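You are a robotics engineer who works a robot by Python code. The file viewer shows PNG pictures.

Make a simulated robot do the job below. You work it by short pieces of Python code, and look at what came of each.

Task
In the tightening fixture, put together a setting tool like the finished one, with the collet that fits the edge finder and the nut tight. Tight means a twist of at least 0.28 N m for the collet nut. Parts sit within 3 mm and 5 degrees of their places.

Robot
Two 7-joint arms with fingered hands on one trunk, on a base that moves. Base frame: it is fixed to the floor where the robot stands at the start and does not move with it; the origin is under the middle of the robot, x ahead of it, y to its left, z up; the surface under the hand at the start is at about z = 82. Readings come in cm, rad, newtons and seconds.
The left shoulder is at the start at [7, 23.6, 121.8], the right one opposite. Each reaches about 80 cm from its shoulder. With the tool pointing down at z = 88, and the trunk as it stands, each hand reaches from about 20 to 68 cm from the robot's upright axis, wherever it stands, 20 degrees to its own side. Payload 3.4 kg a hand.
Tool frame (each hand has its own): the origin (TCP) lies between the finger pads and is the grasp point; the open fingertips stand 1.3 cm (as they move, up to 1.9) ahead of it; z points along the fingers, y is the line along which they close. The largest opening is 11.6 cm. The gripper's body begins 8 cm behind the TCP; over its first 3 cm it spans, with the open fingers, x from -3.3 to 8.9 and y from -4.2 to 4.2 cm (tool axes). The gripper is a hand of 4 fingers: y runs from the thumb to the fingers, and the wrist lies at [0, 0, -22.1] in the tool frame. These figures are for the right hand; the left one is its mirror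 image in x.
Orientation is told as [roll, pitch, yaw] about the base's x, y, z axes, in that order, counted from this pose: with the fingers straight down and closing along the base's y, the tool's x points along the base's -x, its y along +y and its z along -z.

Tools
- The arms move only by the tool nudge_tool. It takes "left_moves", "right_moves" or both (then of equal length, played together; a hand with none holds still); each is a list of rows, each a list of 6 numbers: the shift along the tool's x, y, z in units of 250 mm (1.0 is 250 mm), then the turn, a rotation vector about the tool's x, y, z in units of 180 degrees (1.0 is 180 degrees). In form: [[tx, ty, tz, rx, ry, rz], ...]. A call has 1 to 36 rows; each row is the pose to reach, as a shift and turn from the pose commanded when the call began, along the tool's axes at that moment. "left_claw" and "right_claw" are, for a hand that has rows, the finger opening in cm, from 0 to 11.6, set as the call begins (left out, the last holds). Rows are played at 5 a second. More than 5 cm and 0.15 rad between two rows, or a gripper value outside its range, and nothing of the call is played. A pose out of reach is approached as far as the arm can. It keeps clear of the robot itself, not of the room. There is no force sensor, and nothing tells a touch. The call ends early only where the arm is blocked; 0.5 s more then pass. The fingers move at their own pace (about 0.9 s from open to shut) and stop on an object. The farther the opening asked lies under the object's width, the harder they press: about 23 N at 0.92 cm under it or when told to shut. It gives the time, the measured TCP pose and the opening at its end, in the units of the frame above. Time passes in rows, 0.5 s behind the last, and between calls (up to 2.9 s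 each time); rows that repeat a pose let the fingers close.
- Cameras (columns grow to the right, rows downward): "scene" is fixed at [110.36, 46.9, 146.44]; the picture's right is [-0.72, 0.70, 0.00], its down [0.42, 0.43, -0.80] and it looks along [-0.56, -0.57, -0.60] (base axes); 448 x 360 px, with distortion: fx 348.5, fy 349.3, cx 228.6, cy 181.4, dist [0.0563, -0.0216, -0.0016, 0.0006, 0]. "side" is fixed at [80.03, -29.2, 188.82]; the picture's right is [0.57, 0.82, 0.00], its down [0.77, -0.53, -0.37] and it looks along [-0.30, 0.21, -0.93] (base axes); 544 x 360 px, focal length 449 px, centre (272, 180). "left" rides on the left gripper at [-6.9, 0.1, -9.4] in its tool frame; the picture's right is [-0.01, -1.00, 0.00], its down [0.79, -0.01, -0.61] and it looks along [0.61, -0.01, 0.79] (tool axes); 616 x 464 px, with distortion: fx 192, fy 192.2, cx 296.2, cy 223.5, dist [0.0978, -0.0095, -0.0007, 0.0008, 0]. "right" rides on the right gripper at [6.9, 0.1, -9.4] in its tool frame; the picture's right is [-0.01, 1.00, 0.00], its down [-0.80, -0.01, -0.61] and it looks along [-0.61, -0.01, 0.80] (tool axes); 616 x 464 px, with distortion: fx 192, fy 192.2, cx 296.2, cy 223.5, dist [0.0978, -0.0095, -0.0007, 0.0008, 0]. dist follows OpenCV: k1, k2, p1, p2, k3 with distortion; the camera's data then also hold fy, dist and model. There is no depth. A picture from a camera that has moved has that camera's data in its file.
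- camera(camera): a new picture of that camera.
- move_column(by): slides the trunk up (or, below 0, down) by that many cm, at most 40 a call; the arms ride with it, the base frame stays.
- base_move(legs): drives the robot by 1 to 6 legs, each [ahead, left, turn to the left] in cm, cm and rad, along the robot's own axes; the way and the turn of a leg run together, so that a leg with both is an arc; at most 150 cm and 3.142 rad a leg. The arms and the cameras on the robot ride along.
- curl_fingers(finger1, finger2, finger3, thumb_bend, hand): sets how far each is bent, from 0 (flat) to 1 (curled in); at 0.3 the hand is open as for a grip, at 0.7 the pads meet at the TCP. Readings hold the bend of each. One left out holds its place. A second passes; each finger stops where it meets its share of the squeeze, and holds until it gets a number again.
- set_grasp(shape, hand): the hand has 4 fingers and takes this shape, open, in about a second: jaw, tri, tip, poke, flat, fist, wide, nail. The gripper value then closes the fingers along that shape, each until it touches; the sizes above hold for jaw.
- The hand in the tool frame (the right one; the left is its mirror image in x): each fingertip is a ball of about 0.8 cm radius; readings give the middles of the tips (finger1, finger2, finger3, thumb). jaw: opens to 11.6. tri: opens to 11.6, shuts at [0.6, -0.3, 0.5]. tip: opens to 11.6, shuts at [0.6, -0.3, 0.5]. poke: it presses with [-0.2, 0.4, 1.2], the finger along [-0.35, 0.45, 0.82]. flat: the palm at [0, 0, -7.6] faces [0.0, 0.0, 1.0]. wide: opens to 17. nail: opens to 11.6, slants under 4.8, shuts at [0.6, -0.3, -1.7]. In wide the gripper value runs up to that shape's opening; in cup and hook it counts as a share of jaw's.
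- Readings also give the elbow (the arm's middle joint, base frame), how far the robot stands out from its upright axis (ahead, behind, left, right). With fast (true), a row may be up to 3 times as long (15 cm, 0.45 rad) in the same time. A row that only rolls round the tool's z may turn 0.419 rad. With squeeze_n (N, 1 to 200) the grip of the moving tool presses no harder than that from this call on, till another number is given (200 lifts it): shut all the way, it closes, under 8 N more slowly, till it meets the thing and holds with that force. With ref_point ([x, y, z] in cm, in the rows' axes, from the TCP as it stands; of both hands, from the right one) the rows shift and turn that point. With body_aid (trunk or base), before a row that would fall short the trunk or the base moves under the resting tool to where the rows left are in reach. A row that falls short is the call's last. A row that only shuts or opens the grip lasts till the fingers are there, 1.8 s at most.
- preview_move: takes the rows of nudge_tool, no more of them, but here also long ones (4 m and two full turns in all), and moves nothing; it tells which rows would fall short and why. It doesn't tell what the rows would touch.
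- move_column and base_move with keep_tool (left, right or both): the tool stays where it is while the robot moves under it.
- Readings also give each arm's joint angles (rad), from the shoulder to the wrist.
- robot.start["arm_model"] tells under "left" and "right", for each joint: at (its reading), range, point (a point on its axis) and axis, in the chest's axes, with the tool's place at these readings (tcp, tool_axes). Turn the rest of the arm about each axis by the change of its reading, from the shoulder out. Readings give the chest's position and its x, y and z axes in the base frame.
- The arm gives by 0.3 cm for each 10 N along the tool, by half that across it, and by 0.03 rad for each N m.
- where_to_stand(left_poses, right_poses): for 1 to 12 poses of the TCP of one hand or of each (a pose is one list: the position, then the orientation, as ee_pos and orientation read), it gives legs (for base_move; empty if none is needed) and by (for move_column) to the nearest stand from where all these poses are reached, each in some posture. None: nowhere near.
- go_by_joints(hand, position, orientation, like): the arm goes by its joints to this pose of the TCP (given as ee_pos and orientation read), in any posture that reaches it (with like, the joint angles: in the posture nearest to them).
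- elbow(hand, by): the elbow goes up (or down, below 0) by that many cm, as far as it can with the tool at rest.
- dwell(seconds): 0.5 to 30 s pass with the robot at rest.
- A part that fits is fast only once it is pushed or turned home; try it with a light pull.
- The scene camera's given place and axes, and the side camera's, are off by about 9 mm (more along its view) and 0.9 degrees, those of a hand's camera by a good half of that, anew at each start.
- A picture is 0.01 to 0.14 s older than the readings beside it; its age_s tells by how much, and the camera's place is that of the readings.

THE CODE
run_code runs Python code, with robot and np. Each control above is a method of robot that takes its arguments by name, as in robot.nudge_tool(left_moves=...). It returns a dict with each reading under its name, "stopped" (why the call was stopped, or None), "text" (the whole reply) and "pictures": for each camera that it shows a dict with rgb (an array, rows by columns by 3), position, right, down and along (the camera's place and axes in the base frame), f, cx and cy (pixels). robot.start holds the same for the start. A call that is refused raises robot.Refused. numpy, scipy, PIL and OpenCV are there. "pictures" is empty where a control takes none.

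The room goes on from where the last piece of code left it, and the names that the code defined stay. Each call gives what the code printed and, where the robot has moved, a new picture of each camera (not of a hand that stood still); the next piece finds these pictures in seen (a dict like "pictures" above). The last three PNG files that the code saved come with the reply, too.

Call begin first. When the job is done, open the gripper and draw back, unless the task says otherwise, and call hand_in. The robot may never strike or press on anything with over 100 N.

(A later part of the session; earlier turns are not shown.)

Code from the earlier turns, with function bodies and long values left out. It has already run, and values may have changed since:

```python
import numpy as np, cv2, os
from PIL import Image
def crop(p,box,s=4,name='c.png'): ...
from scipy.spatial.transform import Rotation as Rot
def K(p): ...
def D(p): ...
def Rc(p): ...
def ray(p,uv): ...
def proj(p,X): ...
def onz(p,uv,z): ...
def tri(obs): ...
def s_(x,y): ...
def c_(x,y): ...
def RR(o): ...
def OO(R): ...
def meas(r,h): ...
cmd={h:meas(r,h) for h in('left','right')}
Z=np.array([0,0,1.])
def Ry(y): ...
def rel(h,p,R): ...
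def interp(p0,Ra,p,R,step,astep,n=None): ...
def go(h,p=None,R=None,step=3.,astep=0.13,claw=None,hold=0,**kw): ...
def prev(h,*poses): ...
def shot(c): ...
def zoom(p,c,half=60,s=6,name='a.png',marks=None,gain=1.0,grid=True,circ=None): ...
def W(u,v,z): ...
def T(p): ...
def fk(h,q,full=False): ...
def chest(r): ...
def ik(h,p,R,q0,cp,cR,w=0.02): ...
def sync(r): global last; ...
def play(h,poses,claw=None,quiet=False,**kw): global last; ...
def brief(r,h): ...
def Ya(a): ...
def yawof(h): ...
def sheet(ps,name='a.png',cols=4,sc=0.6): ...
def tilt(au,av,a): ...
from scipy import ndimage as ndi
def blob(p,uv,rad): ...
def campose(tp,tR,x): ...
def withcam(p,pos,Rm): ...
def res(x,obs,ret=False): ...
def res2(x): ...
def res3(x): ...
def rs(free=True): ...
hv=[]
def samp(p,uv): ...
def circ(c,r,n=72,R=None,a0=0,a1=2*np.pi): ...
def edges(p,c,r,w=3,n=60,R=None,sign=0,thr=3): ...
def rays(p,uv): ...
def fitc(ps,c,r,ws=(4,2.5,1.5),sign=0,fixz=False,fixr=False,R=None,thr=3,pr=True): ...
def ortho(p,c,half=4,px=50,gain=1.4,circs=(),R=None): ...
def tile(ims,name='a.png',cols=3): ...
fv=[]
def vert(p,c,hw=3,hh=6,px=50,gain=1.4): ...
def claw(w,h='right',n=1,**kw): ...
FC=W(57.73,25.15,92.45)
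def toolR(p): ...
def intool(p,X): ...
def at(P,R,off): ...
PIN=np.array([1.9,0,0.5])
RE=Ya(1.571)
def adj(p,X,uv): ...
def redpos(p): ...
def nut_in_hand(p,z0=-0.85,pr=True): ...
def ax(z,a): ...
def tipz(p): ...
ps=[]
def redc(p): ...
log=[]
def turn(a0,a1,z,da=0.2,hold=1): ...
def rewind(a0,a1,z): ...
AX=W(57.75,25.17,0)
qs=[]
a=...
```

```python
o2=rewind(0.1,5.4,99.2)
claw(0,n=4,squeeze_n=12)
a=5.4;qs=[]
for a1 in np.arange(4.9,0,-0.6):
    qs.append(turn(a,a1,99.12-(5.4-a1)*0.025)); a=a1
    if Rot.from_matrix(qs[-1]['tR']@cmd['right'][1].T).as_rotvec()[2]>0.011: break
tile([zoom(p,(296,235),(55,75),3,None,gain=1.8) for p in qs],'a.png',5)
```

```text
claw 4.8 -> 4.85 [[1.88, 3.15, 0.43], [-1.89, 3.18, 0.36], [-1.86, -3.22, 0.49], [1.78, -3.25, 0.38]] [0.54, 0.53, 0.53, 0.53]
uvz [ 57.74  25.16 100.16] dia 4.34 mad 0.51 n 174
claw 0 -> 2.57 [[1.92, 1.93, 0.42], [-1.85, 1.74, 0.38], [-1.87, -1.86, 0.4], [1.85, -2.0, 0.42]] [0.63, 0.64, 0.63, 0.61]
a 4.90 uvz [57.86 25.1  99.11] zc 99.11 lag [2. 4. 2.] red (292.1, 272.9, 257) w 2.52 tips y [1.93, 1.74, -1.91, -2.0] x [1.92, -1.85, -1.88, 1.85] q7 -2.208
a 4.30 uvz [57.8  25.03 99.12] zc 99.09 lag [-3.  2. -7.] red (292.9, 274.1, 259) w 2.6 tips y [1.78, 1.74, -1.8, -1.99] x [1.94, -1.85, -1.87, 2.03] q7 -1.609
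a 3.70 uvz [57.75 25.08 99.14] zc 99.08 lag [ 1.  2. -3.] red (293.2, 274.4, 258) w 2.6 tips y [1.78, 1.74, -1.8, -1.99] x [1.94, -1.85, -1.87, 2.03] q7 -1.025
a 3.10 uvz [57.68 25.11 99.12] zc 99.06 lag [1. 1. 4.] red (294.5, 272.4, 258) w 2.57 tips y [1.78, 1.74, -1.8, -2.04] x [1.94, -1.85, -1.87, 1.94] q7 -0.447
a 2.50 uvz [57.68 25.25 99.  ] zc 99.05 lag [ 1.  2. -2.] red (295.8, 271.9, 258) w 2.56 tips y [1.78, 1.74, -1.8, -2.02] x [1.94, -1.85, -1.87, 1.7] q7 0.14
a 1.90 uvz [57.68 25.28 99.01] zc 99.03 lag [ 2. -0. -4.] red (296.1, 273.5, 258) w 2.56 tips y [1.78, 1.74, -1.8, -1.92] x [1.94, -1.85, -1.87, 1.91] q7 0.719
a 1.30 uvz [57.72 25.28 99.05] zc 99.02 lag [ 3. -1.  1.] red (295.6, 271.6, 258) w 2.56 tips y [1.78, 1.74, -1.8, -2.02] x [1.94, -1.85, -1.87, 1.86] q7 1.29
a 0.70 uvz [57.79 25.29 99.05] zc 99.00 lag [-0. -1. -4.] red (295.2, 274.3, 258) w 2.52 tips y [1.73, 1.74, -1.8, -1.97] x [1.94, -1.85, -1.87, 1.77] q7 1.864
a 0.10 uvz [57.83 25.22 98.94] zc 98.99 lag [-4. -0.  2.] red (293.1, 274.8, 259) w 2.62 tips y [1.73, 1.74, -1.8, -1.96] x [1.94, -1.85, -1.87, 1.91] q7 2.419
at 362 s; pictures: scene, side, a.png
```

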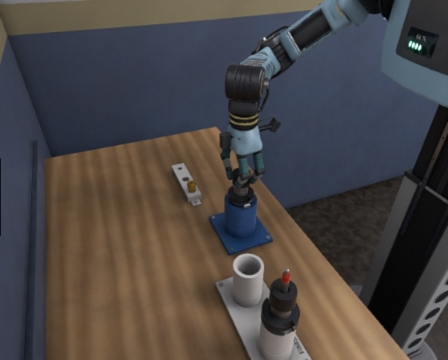

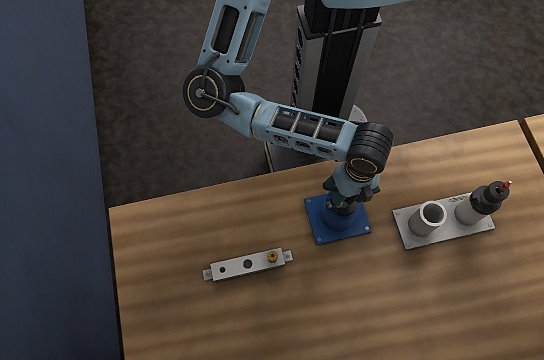

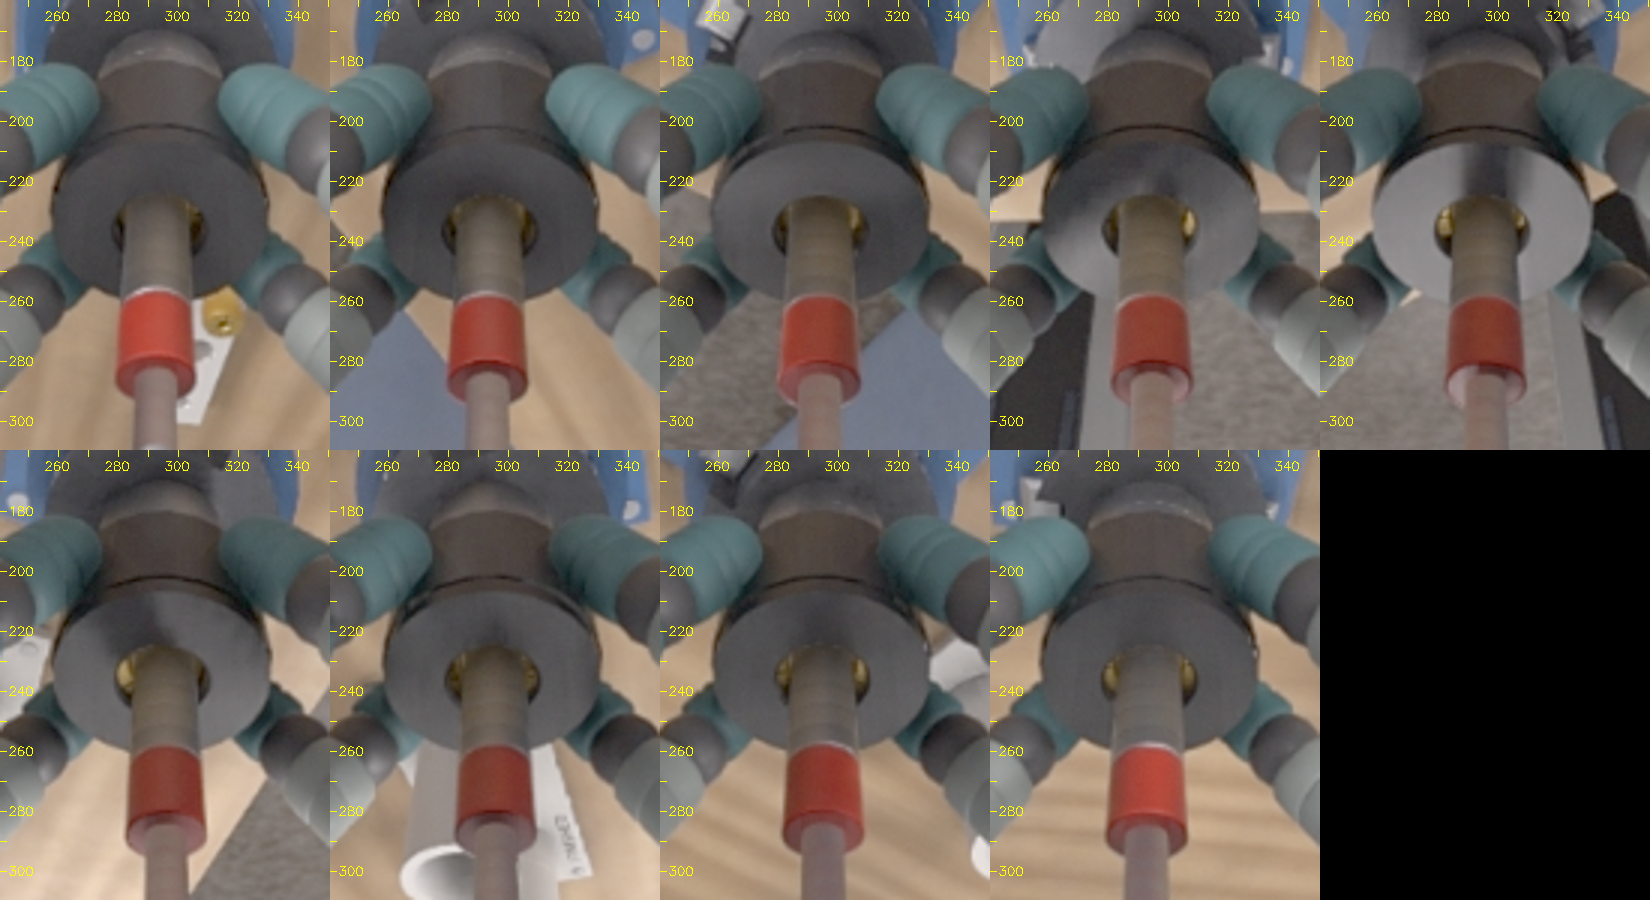

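```python
o3=rewind(0.1,5.4,99.08)
claw(0,n=5,squeeze_n=12)
a=5.4;qs=[rs(False)]
for a1 in np.arange(4.9,0,-0.6):
    qs.append(turn(a,a1,99.0-(5.4-a1)*0.015)); a=a1
    if Rot.from_matrix(qs[-1]['tR']@cmd['right'][1].T).as_rotvec()[2]>0.011: break
tile([zoom(p,(296,235),(55,75),3,None,gain=1.8) for p in qs],'a.png',5)
```

```text
claw 4.8 -> 4.77 [[2.0, 3.19, 0.51], [-1.96, 3.11, 0.5], [-1.87, -3.24, 0.5], [1.81, -3.21, 0.48]] [0.53, 0.53, 0.54, 0.54]
uvz [ 57.75  25.16 100.01] dia 4.36 mad 0.62 n 181
claw 0 -> 2.21 [[1.9, 1.86, 0.39], [-1.88, 1.81, 0.45], [-1.89, -1.88, 0.38], [1.95, -1.74, 0.41]] [0.63, 0.63, 0.63, 0.63]
a 4.90 uvz [57.81 25.2  99.08] zc 98.99 lag [-4.  2. -2.] red (293.2, 275.8, 260) w 2.19 tips y [1.86, 1.92, -1.88, -1.74] x [1.9, -1.92, -1.89, 1.95] q7 -2.199
a 4.30 uvz [57.77 25.12 99.04] zc 98.98 lag [-4.  6.  3.] red (294.2, 276.7, 261) w 2.18 tips y [1.86, 1.83, -1.76, -1.74] x [1.9, -1.88, -2.04, 1.95] q7 -1.616
a 3.70 uvz [57.8  25.14 98.96] zc 98.97 lag [-0.  5. -1.] red (294.5, 277.0, 261) w 2.21 tips y [1.86, 1.83, -1.76, -1.74] x [1.9, -1.88, -2.04, 1.95] q7 -1.026
a 3.10 uvz [57.78 25.15 98.97] zc 98.97 lag [-2.  2.  1.] red (295.5, 276.1, 261) w 2.21 tips y [1.86, 1.83, -1.76, -1.74] x [1.9, -1.88, -2.04, 1.95] q7 -0.443
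a 2.50 uvz [57.74 25.12 98.92] zc 98.96 lag [ 1.  3. -1.] red (296.5, 275.3, 261) w 2.22 tips y [1.86, 1.77, -1.76, -1.74] x [1.9, -1.88, -2.04, 1.95] q7 0.14
a 1.90 uvz [57.74 25.2  98.88] zc 98.95 lag [ 4.  2. -1.] red (296.9, 276.4, 261) w 2.22 tips y [1.86, 1.77, -1.76, -1.74] x [1.9, -1.88, -2.04, 1.95] q7 0.717
a 1.30 uvz [57.73 25.19 98.98] zc 98.94 lag [3. 3. 2.] red (296.0, 274.4, 261) w 2.2 tips y [1.86, 1.77, -1.76, -1.74] x [1.9, -1.88, -2.04, 1.95] q7 1.288
a 0.70 uvz [57.7  25.18 98.92] zc 98.93 lag [ 2.  1. 13.] red (296.1, 277.3, 261) w 2.21 tips y [1.66, 1.77, -1.76, -1.74] x [1.88, -1.88, -2.04, 1.95] q7 1.848
at 383 s; pictures: scene, right, side, a.png
```

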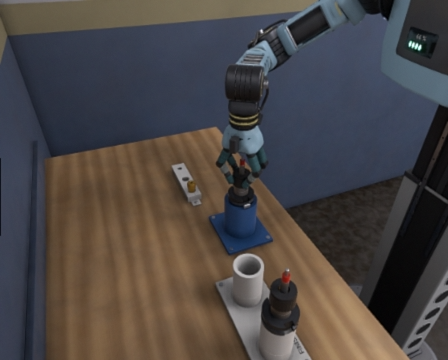

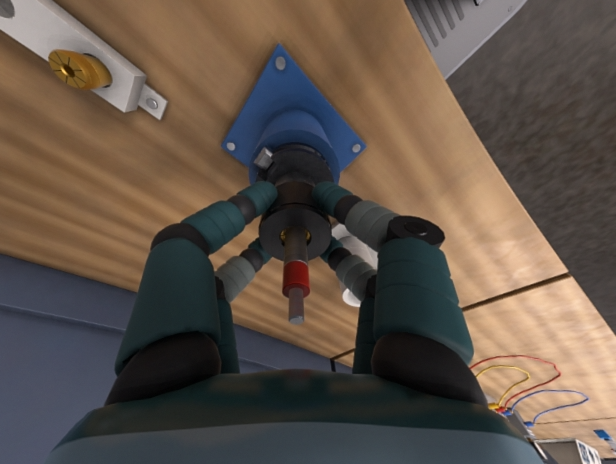

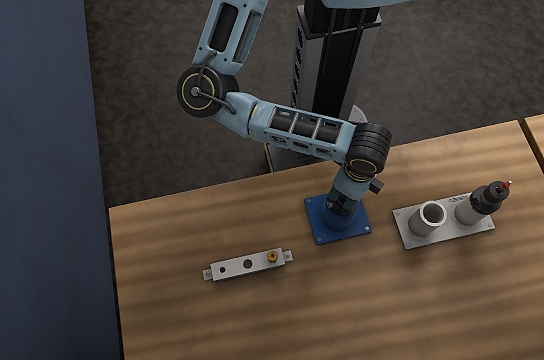

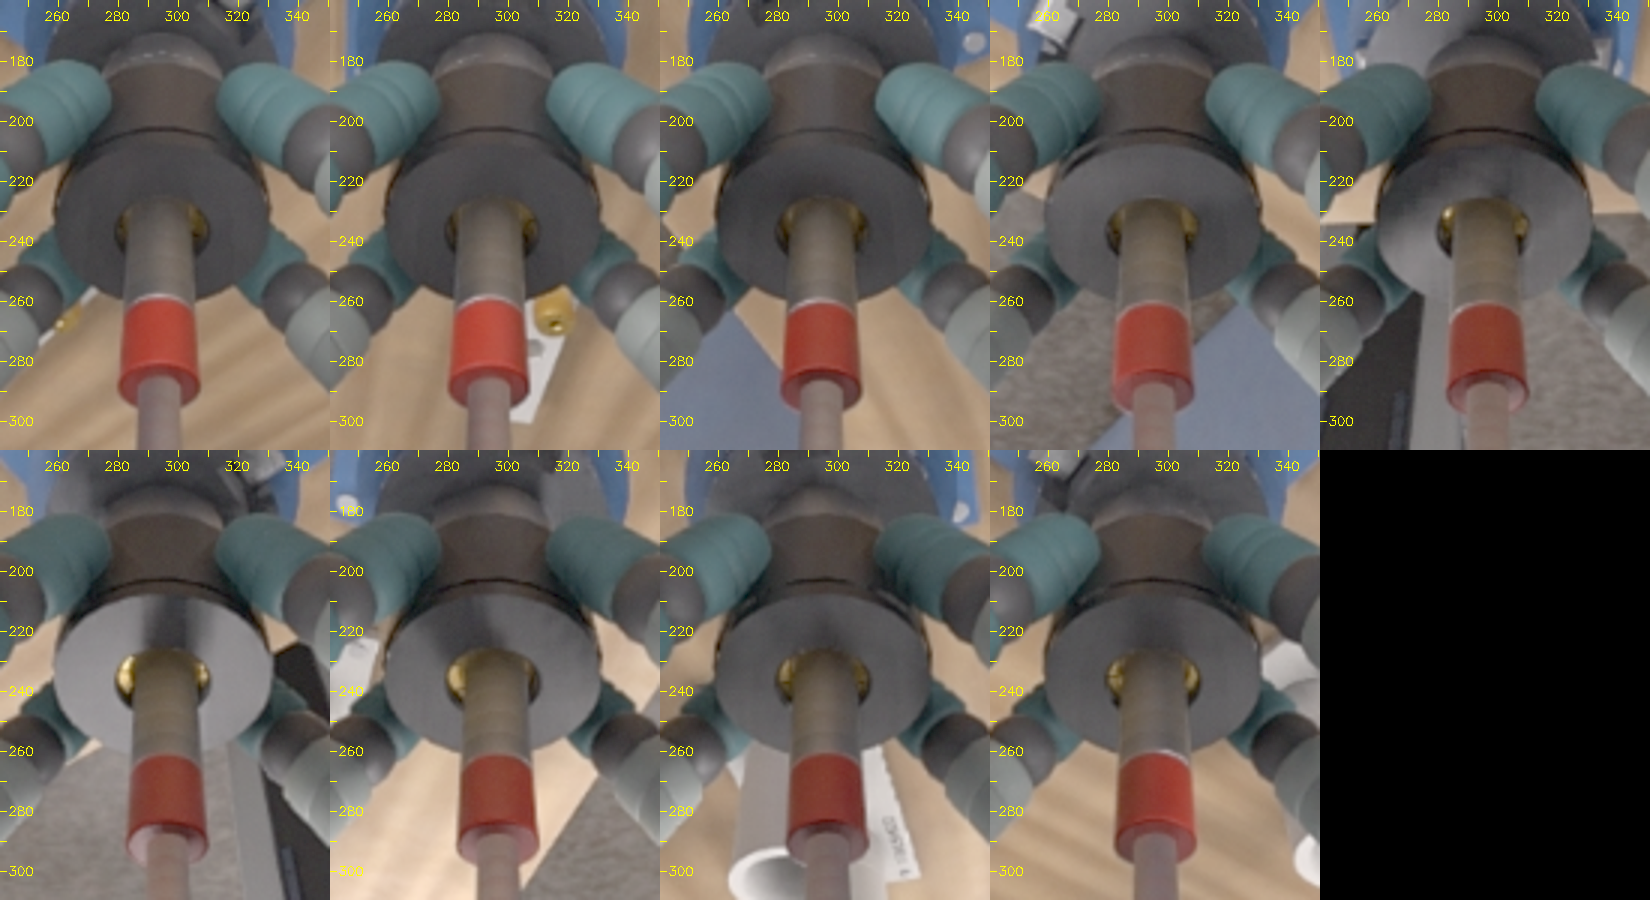

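```python
qs2=[]
for a1 in (0.62,0.54,0.46,0.38):
    qs2.append(turn(a,a1,98.93,da=0.04,hold=2)); a=a1
    lg=Rot.from_matrix(qs2[-1]['tR']@cmd['right'][1].T).as_rotvec()[2]
    if lg>0.024: break
tile([zoom(p,(296,215),(70,75),3,None,gain=1.8) for p in [qs[-1]]+qs2],'a.png',3)
```

```text
a 0.62 uvz [57.73 25.21 98.93] zc 98.93 lag [-3. -2. 14.] red (294.5, 277.3, 261) w 2.24 tips y [1.66, 1.77, -1.76, -1.74] x [1.88, -1.88, -2.04, 1.95] q7 1.927
a 0.54 uvz [57.76 25.21 98.95] zc 98.93 lag [-4.  3. 12.] red (294.9, 276.9, 260) w 2.24 tips y [1.66, 1.77, -1.64, -1.74] x [1.88, -1.88, -1.9, 1.95] q7 1.998
a 0.46 uvz [57.76 25.14 98.9 ] zc 98.93 lag [-3.  3. 17.] red (294.7, 277.1, 260) w 2.24 tips y [1.66, 1.77, -1.83, -1.91] x [1.88, -1.88, -1.88, 1.93] q7 2.072
a 0.38 uvz [57.76 25.23 98.91] zc 98.93 lag [ 3.  2. 15.] red (294.9, 277.4, 261) w 2.29 tips y [1.66, 1.77, -1.83, -1.91] x [1.88, -1.88, -1.88, 1.93] q7 2.147
at 389 s; pictures: scene, right, side, a.png
```

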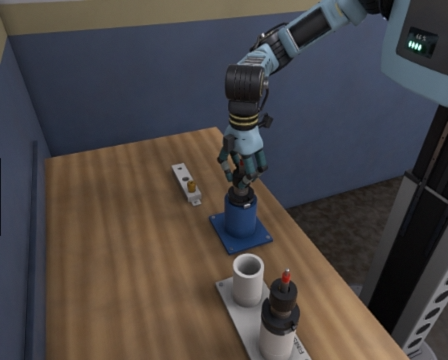

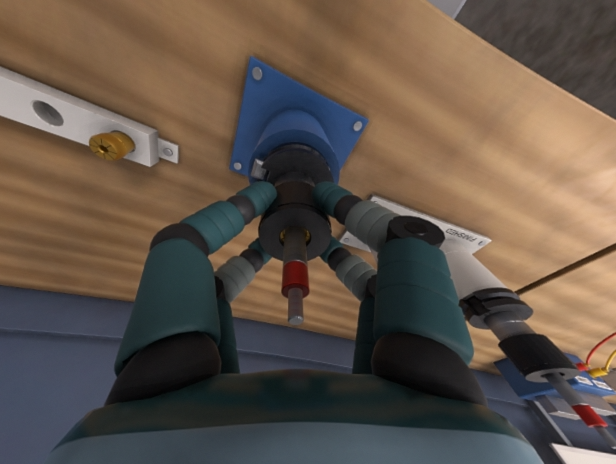

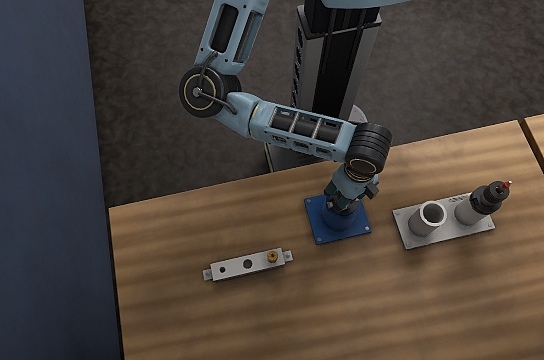

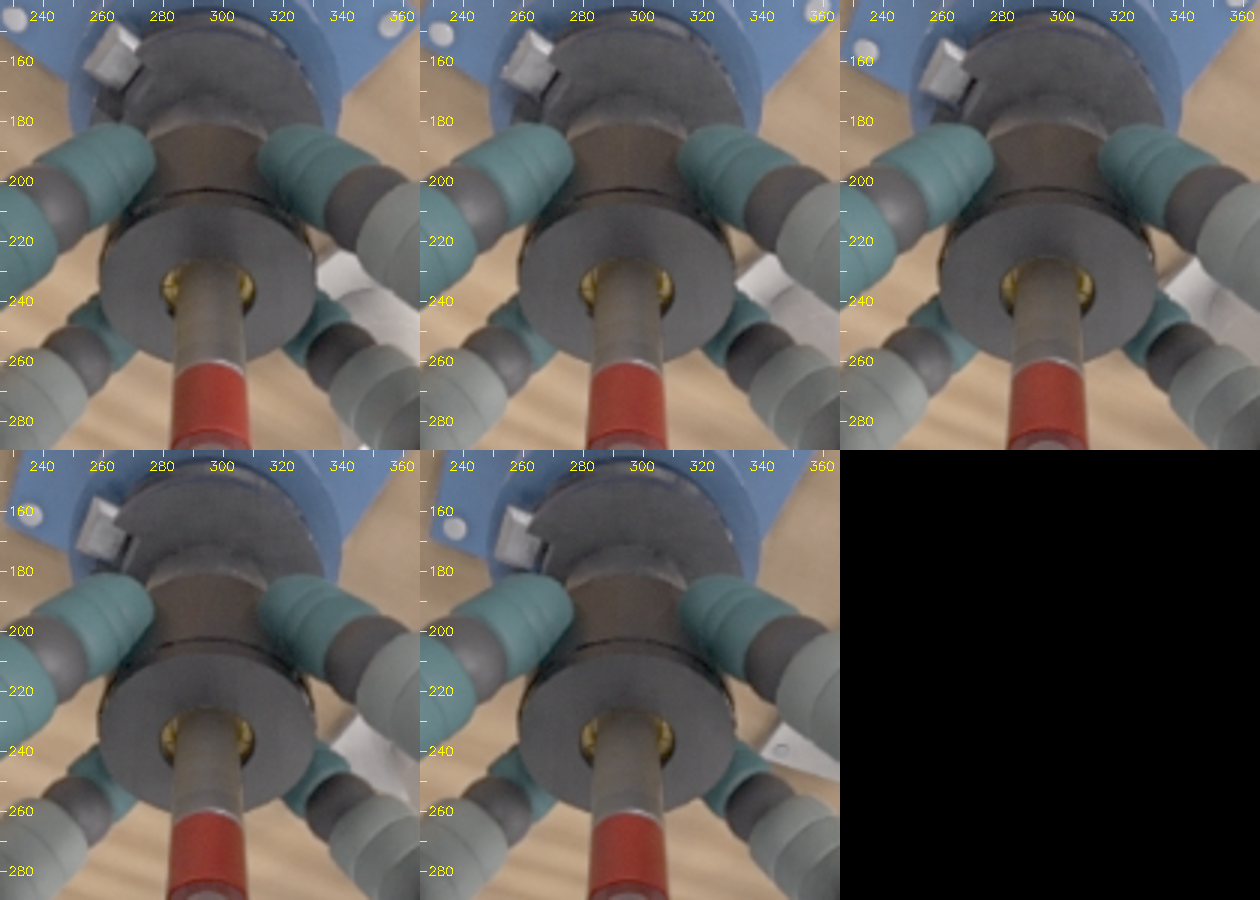

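```python
claw(4.8,n=3)
r=go('right',ax(98.95,2.3),Ya(2.3),quiet=True); a=2.3
print('baseline, fingers open')
for a1 in (2.1,2.0,1.9,1.8):
    turn(a,a1,98.95,da=0.05,hold=2); a=a1
claw(0,n=5,squeeze_n=17)
qs3=[rs(False)]
for a1 in (1.74,1.66,1.58,1.48,1.38,1.28):
    qs3.append(turn(a,a1,98.93,da=0.04,hold=2)); a=a1
    lg=Rot.from_matrix(qs3[-1]['tR']@cmd['right'][1].T).as_rotvec()[2]
    if lg>0.028: break
tile([zoom(p,(296,215),(60,75),3,None,gain=1.8) for p in qs3],'a.png',4)
```

```text
claw 4.8 -> 4.92 [[1.95, 3.18, 0.44], [-1.92, 3.18, 0.55], [-1.87, -3.33, 0.43], [1.84, -3.27, 0.56]] [0.53, 0.54, 0.53, 0.53]
baseline, fingers open
a 2.10 uvz [57.67 25.09 98.99] zc 98.95 lag [-0.  2.  0.] red (295.6, 274.5, 260) w 4.92 tips y [3.18, 3.18, -3.33, -3.27] x [1.95, -1.92, -1.87, 1.84] q7 0.527
a 2.00 uvz [57.72 25.2  98.89] zc 98.95 lag [ 1.  4. -0.] red (297.0, 275.9, 261) w 4.92 tips y [3.18, 3.18, -3.33, -3.27] x [1.95, -1.92, -1.87, 1.84] q7 0.623
a 1.90 uvz [57.82 25.16 98.95] zc 98.95 lag [-2.  5. -1.] red (297.7, 277.2, 262) w 4.92 tips y [3.18, 3.18, -3.33, -3.27] x [1.95, -1.92, -1.87, 1.84] q7 0.717
a 1.80 uvz [57.68 25.18 98.91] zc 98.95 lag [ 3. -2. -2.] red (296.6, 277.5, 262) w 4.92 tips y [3.18, 3.18, -3.33, -3.27] x [1.95, -1.92, -1.87, 1.84] q7 0.819
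claw 0 -> 2.48 [[1.92, 1.83, 0.44], [-1.91, 1.7, 0.46], [-1.9, -1.82, 0.37], [1.91, -1.89, 0.39]] [0.62, 0.63, 0.63, 0.61]
a 1.74 uvz [57.75 25.31 98.81] zc 98.93 lag [2. 0. 8.] red (297.1, 277.5, 262) w 2.44 tips y [1.83, 1.7, -1.82, -1.89] x [1.92, -1.93, -1.9, 1.91] q7 0.866
a 1.66 uvz [57.71 25.22 98.77] zc 98.93 lag [1. 3. 5.] red (296.9, 277.7, 263) w 2.35 tips y [1.77, 1.7, -1.82, -1.78] x [1.9, -1.93, -1.9, 1.9] q7 0.942
a 1.58 uvz [57.72 25.23 98.81] zc 98.93 lag [-0.  5. 11.] red (297.1, 277.6, 263) w 2.35 tips y [1.77, 1.7, -1.71, -1.78] x [1.9, -1.93, -1.96, 1.9] q7 1.012
a 1.48 uvz [57.8  25.14 98.76] zc 98.93 lag [-3.  3. 17.] red (296.7, 276.6, 263) w 2.35 tips y [1.72, 1.7, -1.71, -1.78] x [1.94, -1.93, -1.96, 1.9] q7 1.105
a 1.38 uvz [57.77 25.25 98.74] zc 98.93 lag [-3.  1. 18.] red (295.8, 276.6, 263) w 2.35 tips y [1.72, 1.7, -1.71, -1.78] x [1.94, -1.93, -1.96, 1.9] q7 1.203
a 1.28 uvz [57.7  25.2  98.76] zc 98.93 lag [-4.  4. 16.] red (295.7, 276.7, 262) w 2.34 tips y [1.72, 1.7, -1.71, -1.78] x [1.94, -1.93, -1.96, 1.9] q7 1.297
at 409 s; pictures: scene, right, side, a.png
```

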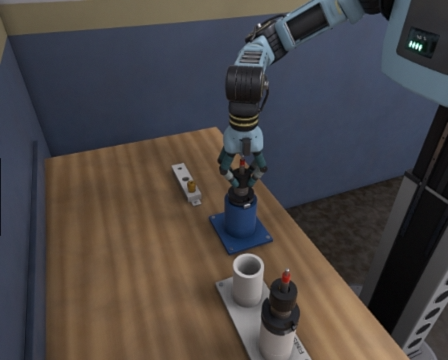

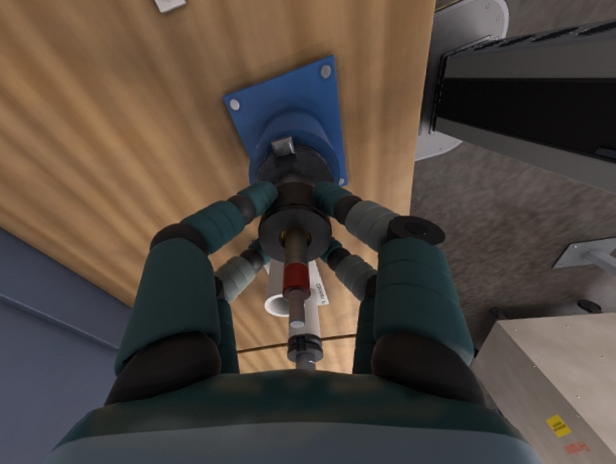

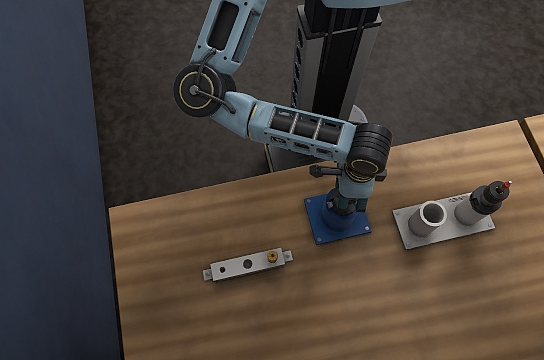

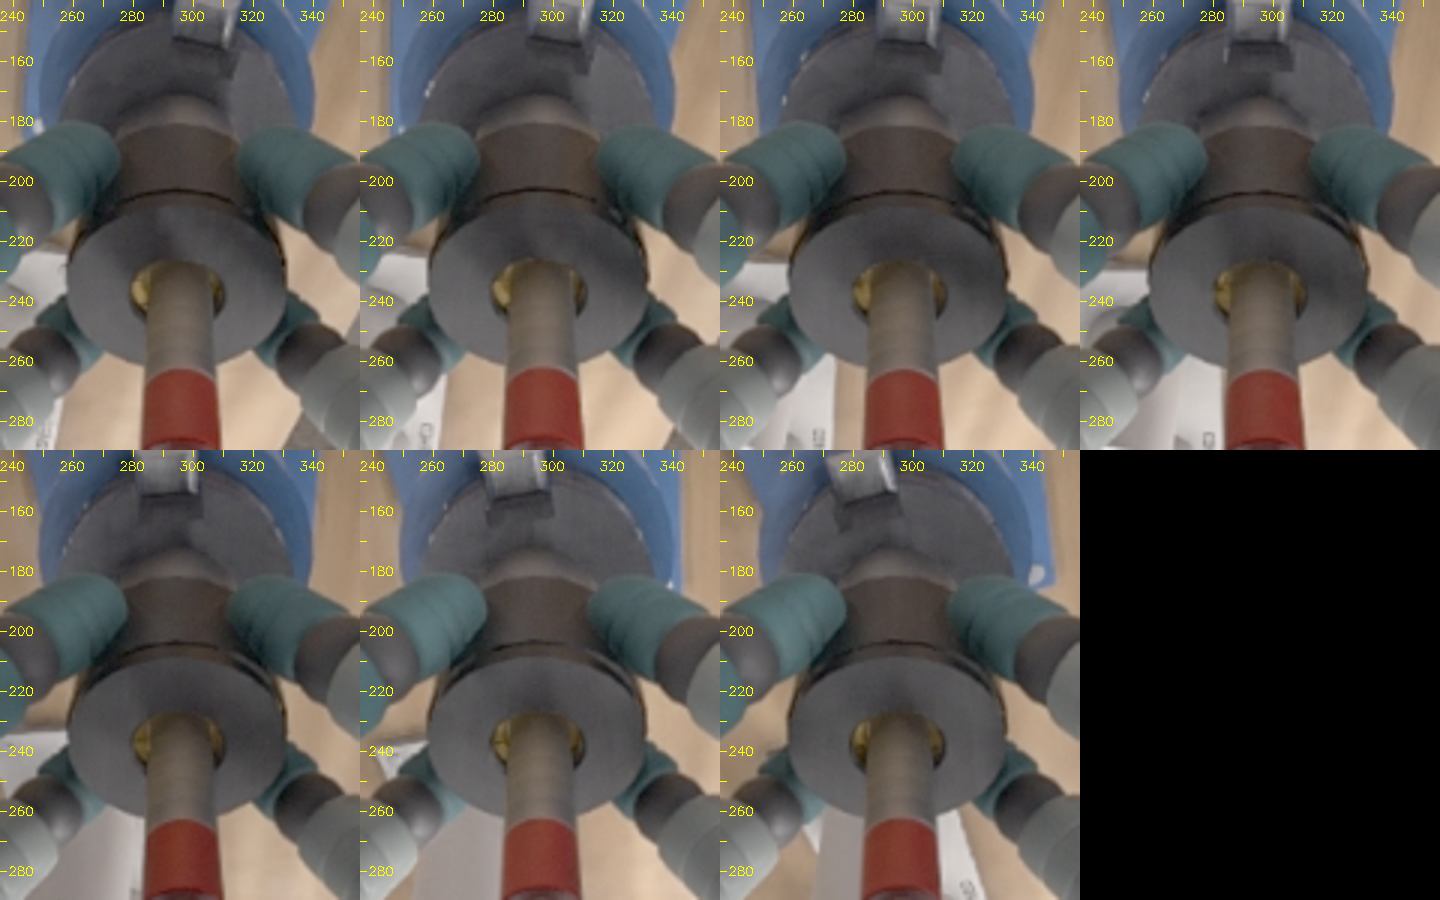

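```python
claw(4.8,n=3)
r=go('right',ax(98.93,2.0),Ya(2.0),quiet=True); a=2.0
turn(a,1.9,98.93,da=0.05,hold=2); a=1.9
claw(0,n=5,squeeze_n=20)
r=robot.dwell(seconds=4); last=r; print(r['right_width'],r['right_fingertips'])
qs4=[rs(False)]
for a1 in (1.88,1.85,1.81,1.75,1.65,1.55,1.40):
    qs4.append(turn(a,a1,98.9,da=0.04,hold=2)); a=a1
    lg=Rot.from_matrix(qs4[-1]['tR']@cmd['right'][1].T).as_rotvec()[2]
    if lg>0.03: break
def strip(p):
    z=np.asarray(p['rgb']).astype(float)[184:200,276:315].mean(2); z=(z-z.mean())*12+128
    return cv2.resize(np.clip(z,0,255).astype(np.uint8),None,fx=14,fy=7,interpolation=cv2.INTER_CUBIC)
Image.fromarray(np.hstack([np.vstack([strip(p) for p in qs4]+[strip(qs4[0])*0]*(8-len(qs4))),np.vstack([strip(p) for p in qs3]+[strip(qs4[0])*0]*(8-len(qs3)))])).save('a.png')
```

```text
claw 4.8 -> 4.8 [[1.88, 3.18, 0.41], [-1.9, 3.16, 0.54], [-1.91, -3.19, 0.49], [1.91, -3.22, 0.41]] [0.53, 0.53, 0.54, 0.53]
a 1.90 uvz [57.74 25.21 98.79] zc 98.93 lag [-3.  3.  1.] red (297.0, 278.1, 262) w 4.8 tips y [3.18, 3.16, -3.19, -3.22] x [1.88, -1.9, -1.91, 1.91] q7 0.721
claw 0 -> 2.25 [[1.86, 1.89, 0.38], [-1.89, 1.74, 0.41], [-1.94, -1.73, 0.43], [2.03, -1.73, 0.41]] [0.63, 0.64, 0.64, 0.63]
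2.25 [[1.86, 1.89, 0.38], [-1.89, 1.74, 0.41], [-1.94, -1.73, 0.43], [1.9, -1.63, 0.41]]
a 1.88 uvz [57.75 25.19 98.87] zc 98.90 lag [-2.  5.  7.] red (298.4, 279.6, 264) w 2.25 tips y [1.89, 1.74, -1.58, -1.63] x [1.86, -1.89, -1.88, 1.9] q7 0.733
a 1.85 uvz [57.75 25.16 98.81] zc 98.90 lag [-0.  5.  8.] red (298.3, 279.6, 264) w 2.19 tips y [1.89, 1.74, -1.58, -1.63] x [1.92, -1.89, -1.88, 1.9] q7 0.759
a 1.81 uvz [57.73 25.17 98.86] zc 98.90 lag [-1.  5. 15.] red (298.4, 278.9, 263) w 2.21 tips y [1.77, 1.74, -1.58, -1.63] x [1.85, -1.89, -1.88, 1.9] q7 0.794
a 1.75 uvz [57.72 25.22 98.83] zc 98.90 lag [ 1.  1. 20.] red (298.0, 278.7, 263) w 2.2 tips y [1.77, 1.85, -1.58, -1.8] x [1.85, -1.89, -1.88, 1.9] q7 0.848
a 1.65 uvz [57.74 25.15 98.85] zc 98.90 lag [ 2.  1. 17.] red (297.3, 277.9, 263) w 2.2 tips y [1.77, 1.85, -1.58, -1.8] x [1.85, -1.89, -1.88, 1.9] q7 0.946
a 1.55 uvz [57.75 25.18 98.92] zc 98.90 lag [ 5. -1. 18.] red (297.4, 278.0, 263) w 2.21 tips y [1.77, 1.85, -1.58, -1.8] x [1.85, -1.89, -1.88, 1.9] q7 1.038
a 1.40 uvz [57.76 25.18 98.83] zc 98.90 lag [ 5.  1. 27.] red (297.4, 277.3, 263) w 2.21 tips y [1.77, 1.85, -1.58, -1.8] x [1.85, -1.89, -1.88, 1.9] q7 1.175
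at 431 s; pictures: scene, right, side, a.png
```

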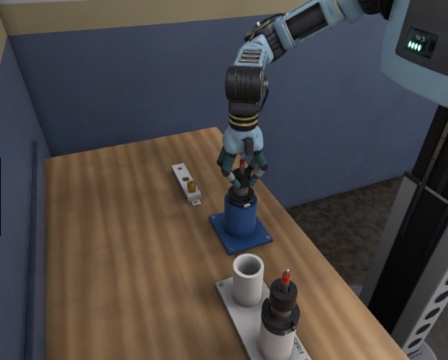

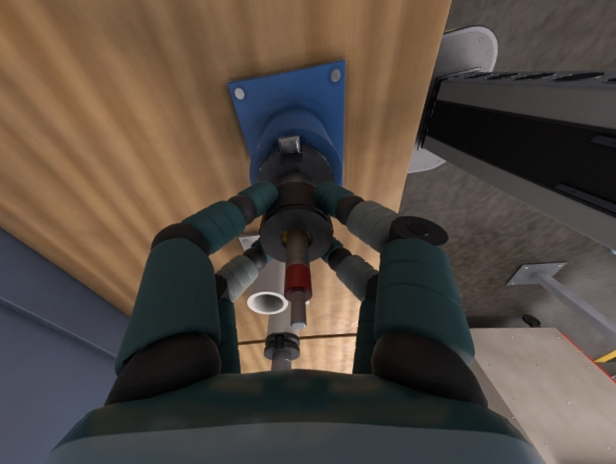

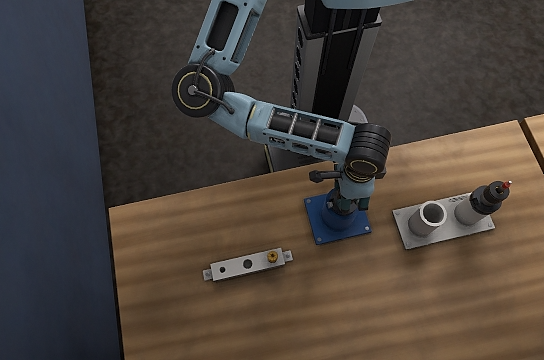

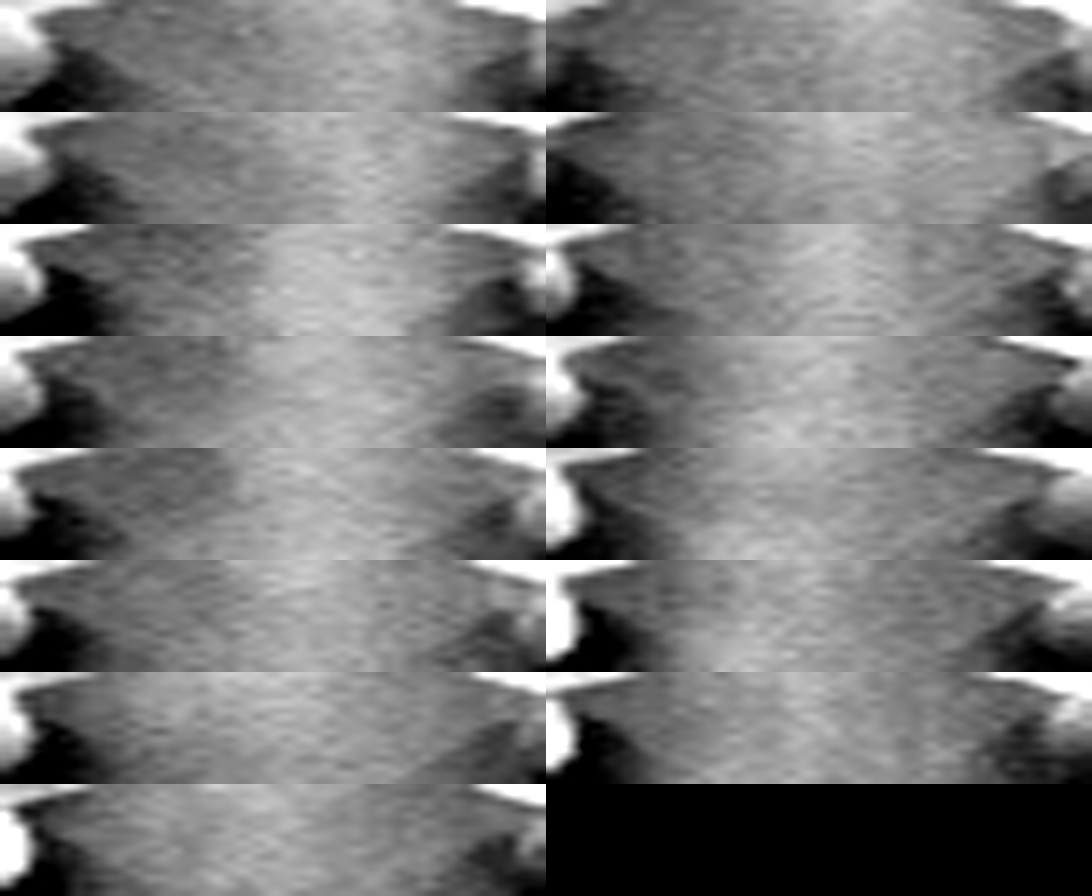

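```python
claw(6.0,n=4)
r=go('right',ax(104,1.4),step=0.8,hold=1); fz=[rs()]
for aa in (0.1,2.9,4.6):
    if aa==2.9: r=go('right',ax(104,1.5),Ya(1.5),quiet=True)
    r=go('right',ax(104,aa),Ya(aa),hold=1,quiet=True); fz.append(rs())
r=go('right',ax(110,4.6),step=1.5,quiet=True)
r=go('right',ax(110,3.14),Ya(3.14),hold=1,quiet=True); fz.append(rs())
print('mine: nut, tip, flange, fixture')
n1,_=fitc(fz,AX+Z*100.05,2.05,ws=(3,2,1.5)); t1,_=fitc(fz,AX+Z*104.75,0.28,ws=(4,2,1.5)); f1,_=fitc(fz,AX+Z*94.45,3.12,ws=(2,1.5)); fitc(fz,FC,3.97,ws=(2,1.5))
print('finished: nut, tip, flange')
fs=fv[:3]+hv[2:4]
fitc(fs,W(64.75,56.15,100.1),2.05,ws=(3,2,1.5)); fitc(fs,W(64.7,56.2,104.7),0.28,ws=(3,2,1.5)); fitc(fs,W(64.75,56.15,94.45),3.12,ws=(2,1.5))
# low side view of both tools from between them
r=go('right',W(57,36,112),Ya(2.2),quiet=True)
r=go('right',W(58,41,108),Ya(1.571),hold=1,quiet=True); s1=rs()
r=go('right',W(57.7,40,112),Ya(3.14),quiet=True)
r=go('right',W(57.7,38.5,108),Ya(4.712),hold=1,quiet=True); s2=rs()
tile([vert(s2,AX+Z*99,4.2,8,55,1.8),vert(s1,W(64.75,56.17,99),4.2,8,55,1.8)],'a.png',2)
```

```text
claw 6.0 -> 5.99 [[1.95, 3.9, 0.38], [-1.86, 3.74, 0.52], [-1.89, -3.77, 0.35], [1.81, -3.79, 0.42]] [0.49, 0.5, 0.49, 0.49]
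right t 435.4 uvz [ 57.87  25.17 103.93] ori [0.002, -0.001, 1.398] err [ 0.14  0.   -0.07] rerr [ 1.  2. -2.] w 5.99 q7 1.232
mine: nut, tip, flange, fixture
uvz [57.73 25.19 99.94] dia 4.30 mad 0.44 n 297
uvz [ 57.64  25.19 104.8 ] dia 0.52 mad 0.36 n 298
uvz [57.72 25.17 94.54] dia 6.38 mad 0.47 n 242
uvz [57.74 25.15 92.47] dia 7.90 mad 0.26 n 242
finished: nut, tip, flange
uvz [ 64.76  56.2  100.09] dia 4.13 mad 0.28 n 293
uvz [ 64.7   56.24 104.62] dia 0.53 mad 0.22 n 302
uvz [64.76 56.23 94.37] dia 6.34 mad 0.31 n 246
at 461 s; pictures: scene, right, side, a.png
```

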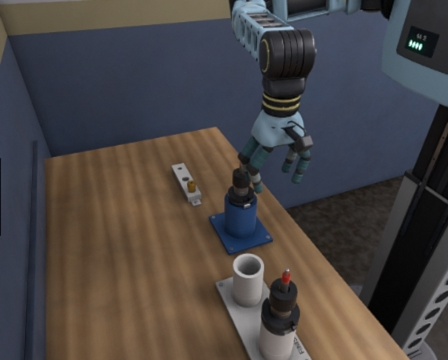

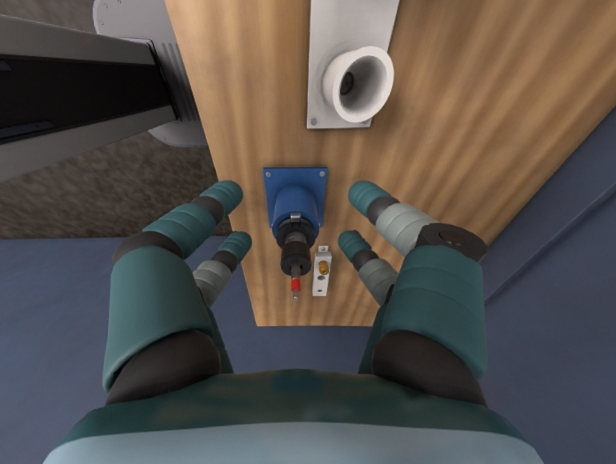

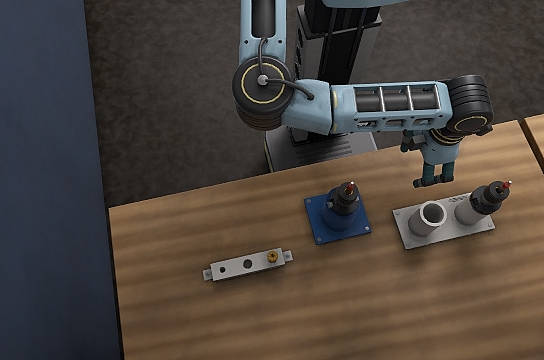

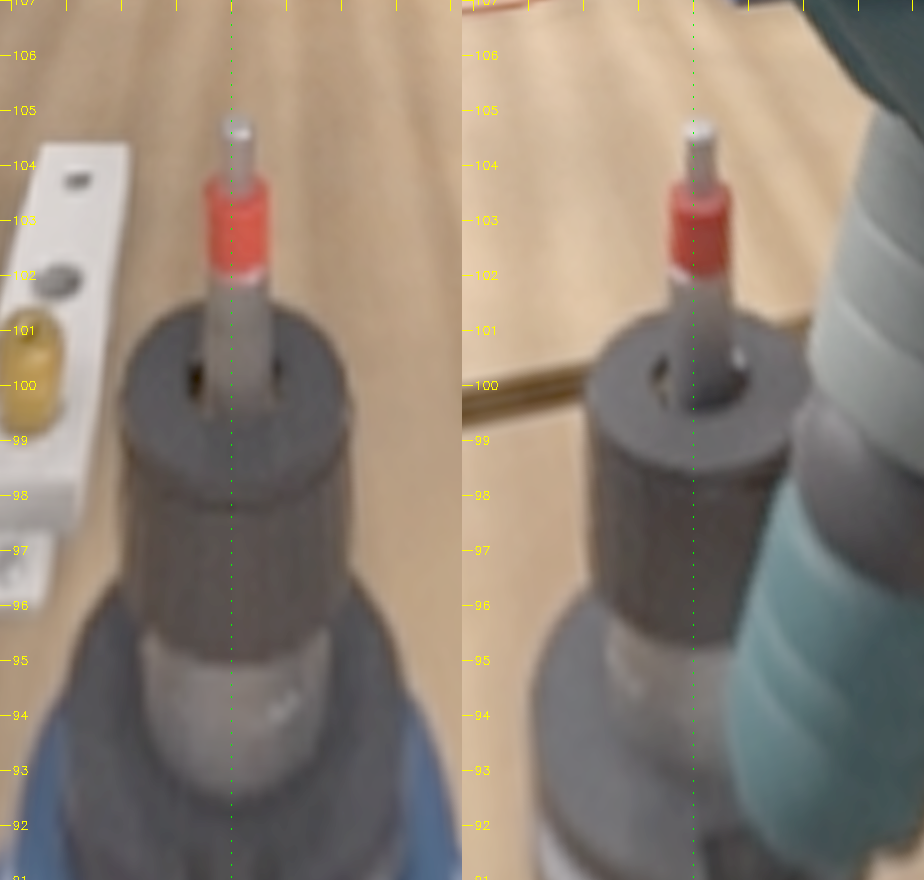

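```python
r=go('right',W(57.7,30,111),Ya(3.14),claw=3.4,quiet=True)
r=go('right',at(W(57.69,25.17,108),RE,PIN),RE,quiet=True)
r=go('right',at(W(57.69,25.17,101.5),RE,PIN),step=0.8,hold=2); g0=rs()
c,_=fitc([g0],t1,0.28,ws=(4,2,1.5),fixz=True); print(intool(g0,c))
zoom(g0,(296,200),(45,60),6,'a.png',gain=1.5)
```

```text
right t 470.0 uvz [ 57.76  27.11 101.84] ori [0.006, -0.001, 1.568] err [ 0.07  0.04 -0.16] rerr [ 1.  6. -3.] w 3.37 q7 1.164
uvz [ 57.67  25.13 104.8 ] dia 0.52 mad 0.11 n 62
[ 1.91  0.06 -2.91]
at 470 s; pictures: scene, right, side, a.png
```

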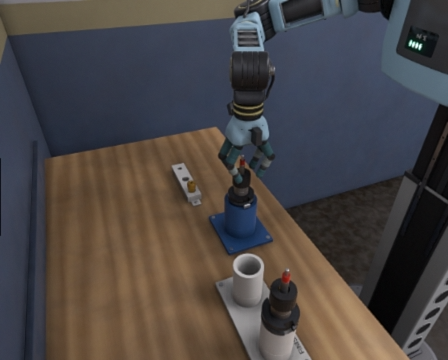

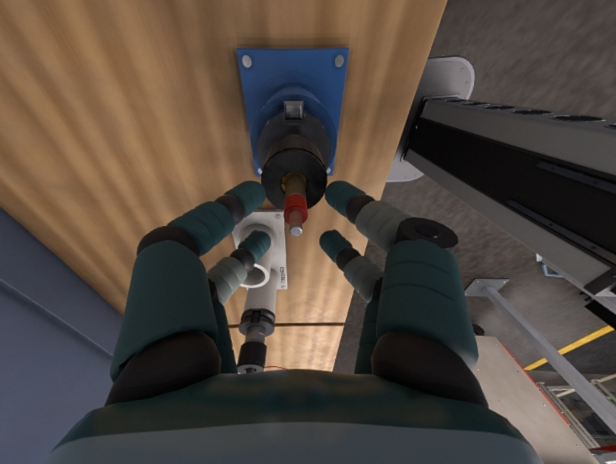

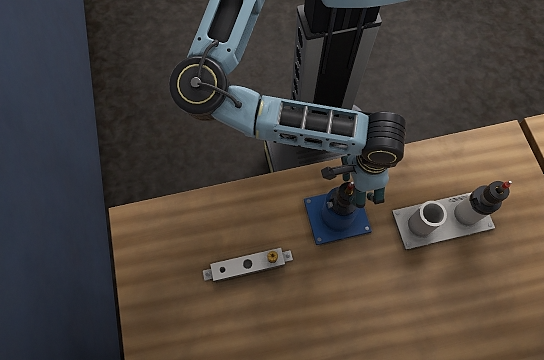

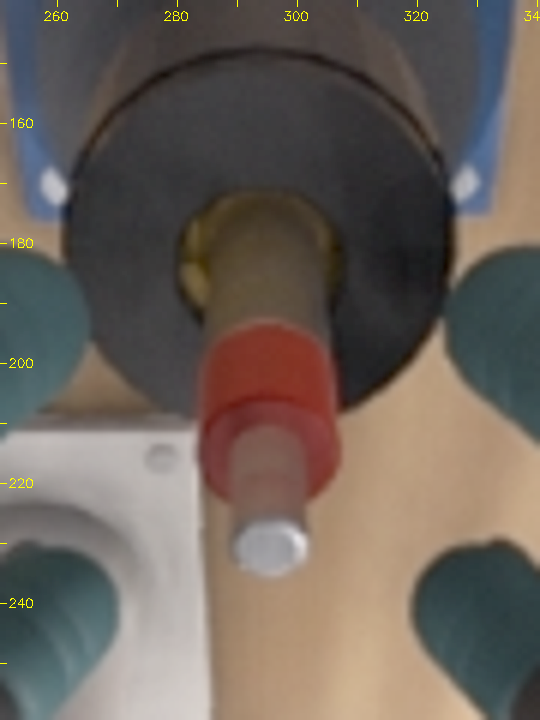

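```python
claw(0,n=12,squeeze_n=3); g1=rs(False)
r=go('right',cmd['right'][0]+Z*0.5,step=0.12,hold=3); g2=rs(False)
r=go('right',cmd['right'][0]-Z*0.5,step=0.12,hold=2); g3=rs(False)
claw(3.4,n=6); g4=rs(False)
print([redpos(p) for p in (g0,g1,g2,g3,g4)])
tile([zoom(p,(296,175),(38,75),4,None,gain=1.6) for p in (g0,g1,g2,g3,g4)],'a.png',5)
```

```text
claw 0 -> 0.54 [[1.98, 1.16, 0.52], [-1.95, 0.55, 0.45], [-1.89, -0.69, 0.36], [1.87, -1.2, 0.51]] [0.67, 0.71, 0.71, 0.67]
right t 475.0 uvz [ 57.74  26.97 102.37] ori [0.006, -0.003, 1.568] err [ 0.05 -0.1  -0.13] rerr [ 3.  6. -3.] w 0.55 q7 1.164
right t 476.5 uvz [ 57.7   27.01 101.95] ori [0.006, -0.001, 1.568] err [ 0.01 -0.06 -0.05] rerr [ 1.  6. -3.] w 0.55 q7 1.164
claw 3.4 -> 3.27 [[1.88, 2.45, 0.46], [-1.91, 2.46, 0.5], [-1.87, -2.5, 0.5], [1.94, -2.59, 0.45]] [0.58, 0.58, 0.58, 0.59]
[(np.float64(295.64), np.float64(206.29), 478), (np.float64(294.79), np.float64(206.24), 470), (np.float64(294.84), np.float64(205.94), 455), (np.float64(294.9), np.float64(206.18), 473), (np.float64(295.74), np.float64(206.19), 487)]
at 479 s; pictures: scene, side, a.png
```

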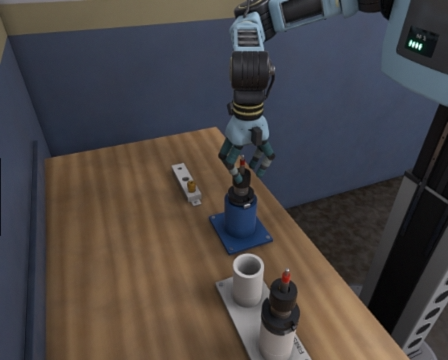

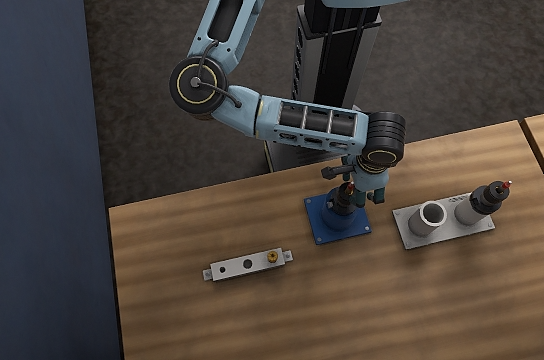

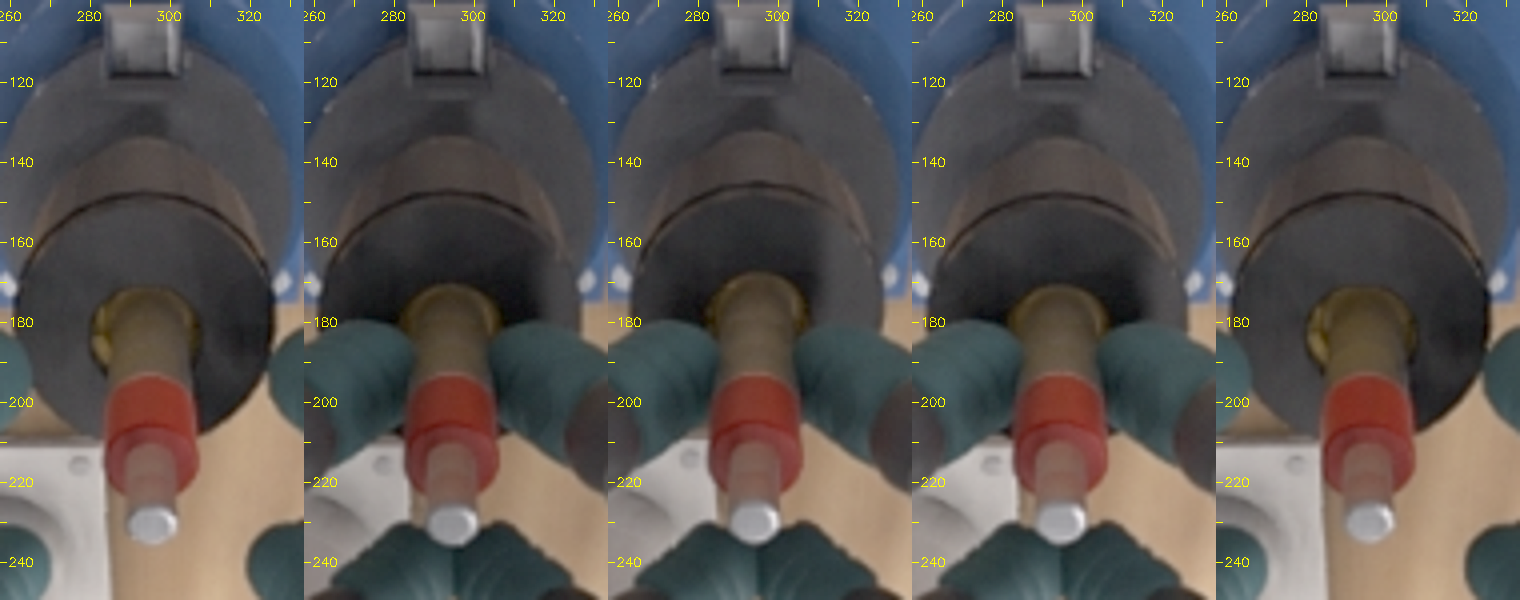

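```python
r=go('right',at(W(57.69,25.17,109),RE,PIN),step=0.8,quiet=True)
r=go('right',W(57.74,25.17-8,109),claw=8,quiet=True)
r=go('right',W(57.74,25.17-9,103),step=1,hold=2); m1=rs()
r=go('right',W(57.74,25.17-9,111),quiet=True)
r=go('right',W(64.75,56.2-9,111),quiet=True)
r=go('right',W(64.75,56.2-9,103),step=1,hold=2); m2=rs()
r=go('right',W(64.75,56.2-9,112),quiet=True)
a=vert(m1,W(57.74,25.17,98.5),4,7.5,60,1.9);b=vert(m2,W(64.75,56.2,98.5),4,7.5,60,1.9)
tile([a,b,np.hstack([a[:,:240],b[:,240:]])],'a.png',3)
```

```text
right t 484.4 uvz [ 57.81  16.06 103.01] ori [0.006, -0.002, 1.569] err [ 0.07 -0.11  0.01] rerr [ 2.  6. -2.] w 8.04 q7 0.915
right t 490.5 uvz [ 64.84  47.25 103.05] ori [0.0, -0.002, 1.567] err [0.09 0.05 0.05] rerr [ 2. -0. -4.] w 8.04 q7 1.126
at 492 s; pictures: scene, right, side, a.png
```

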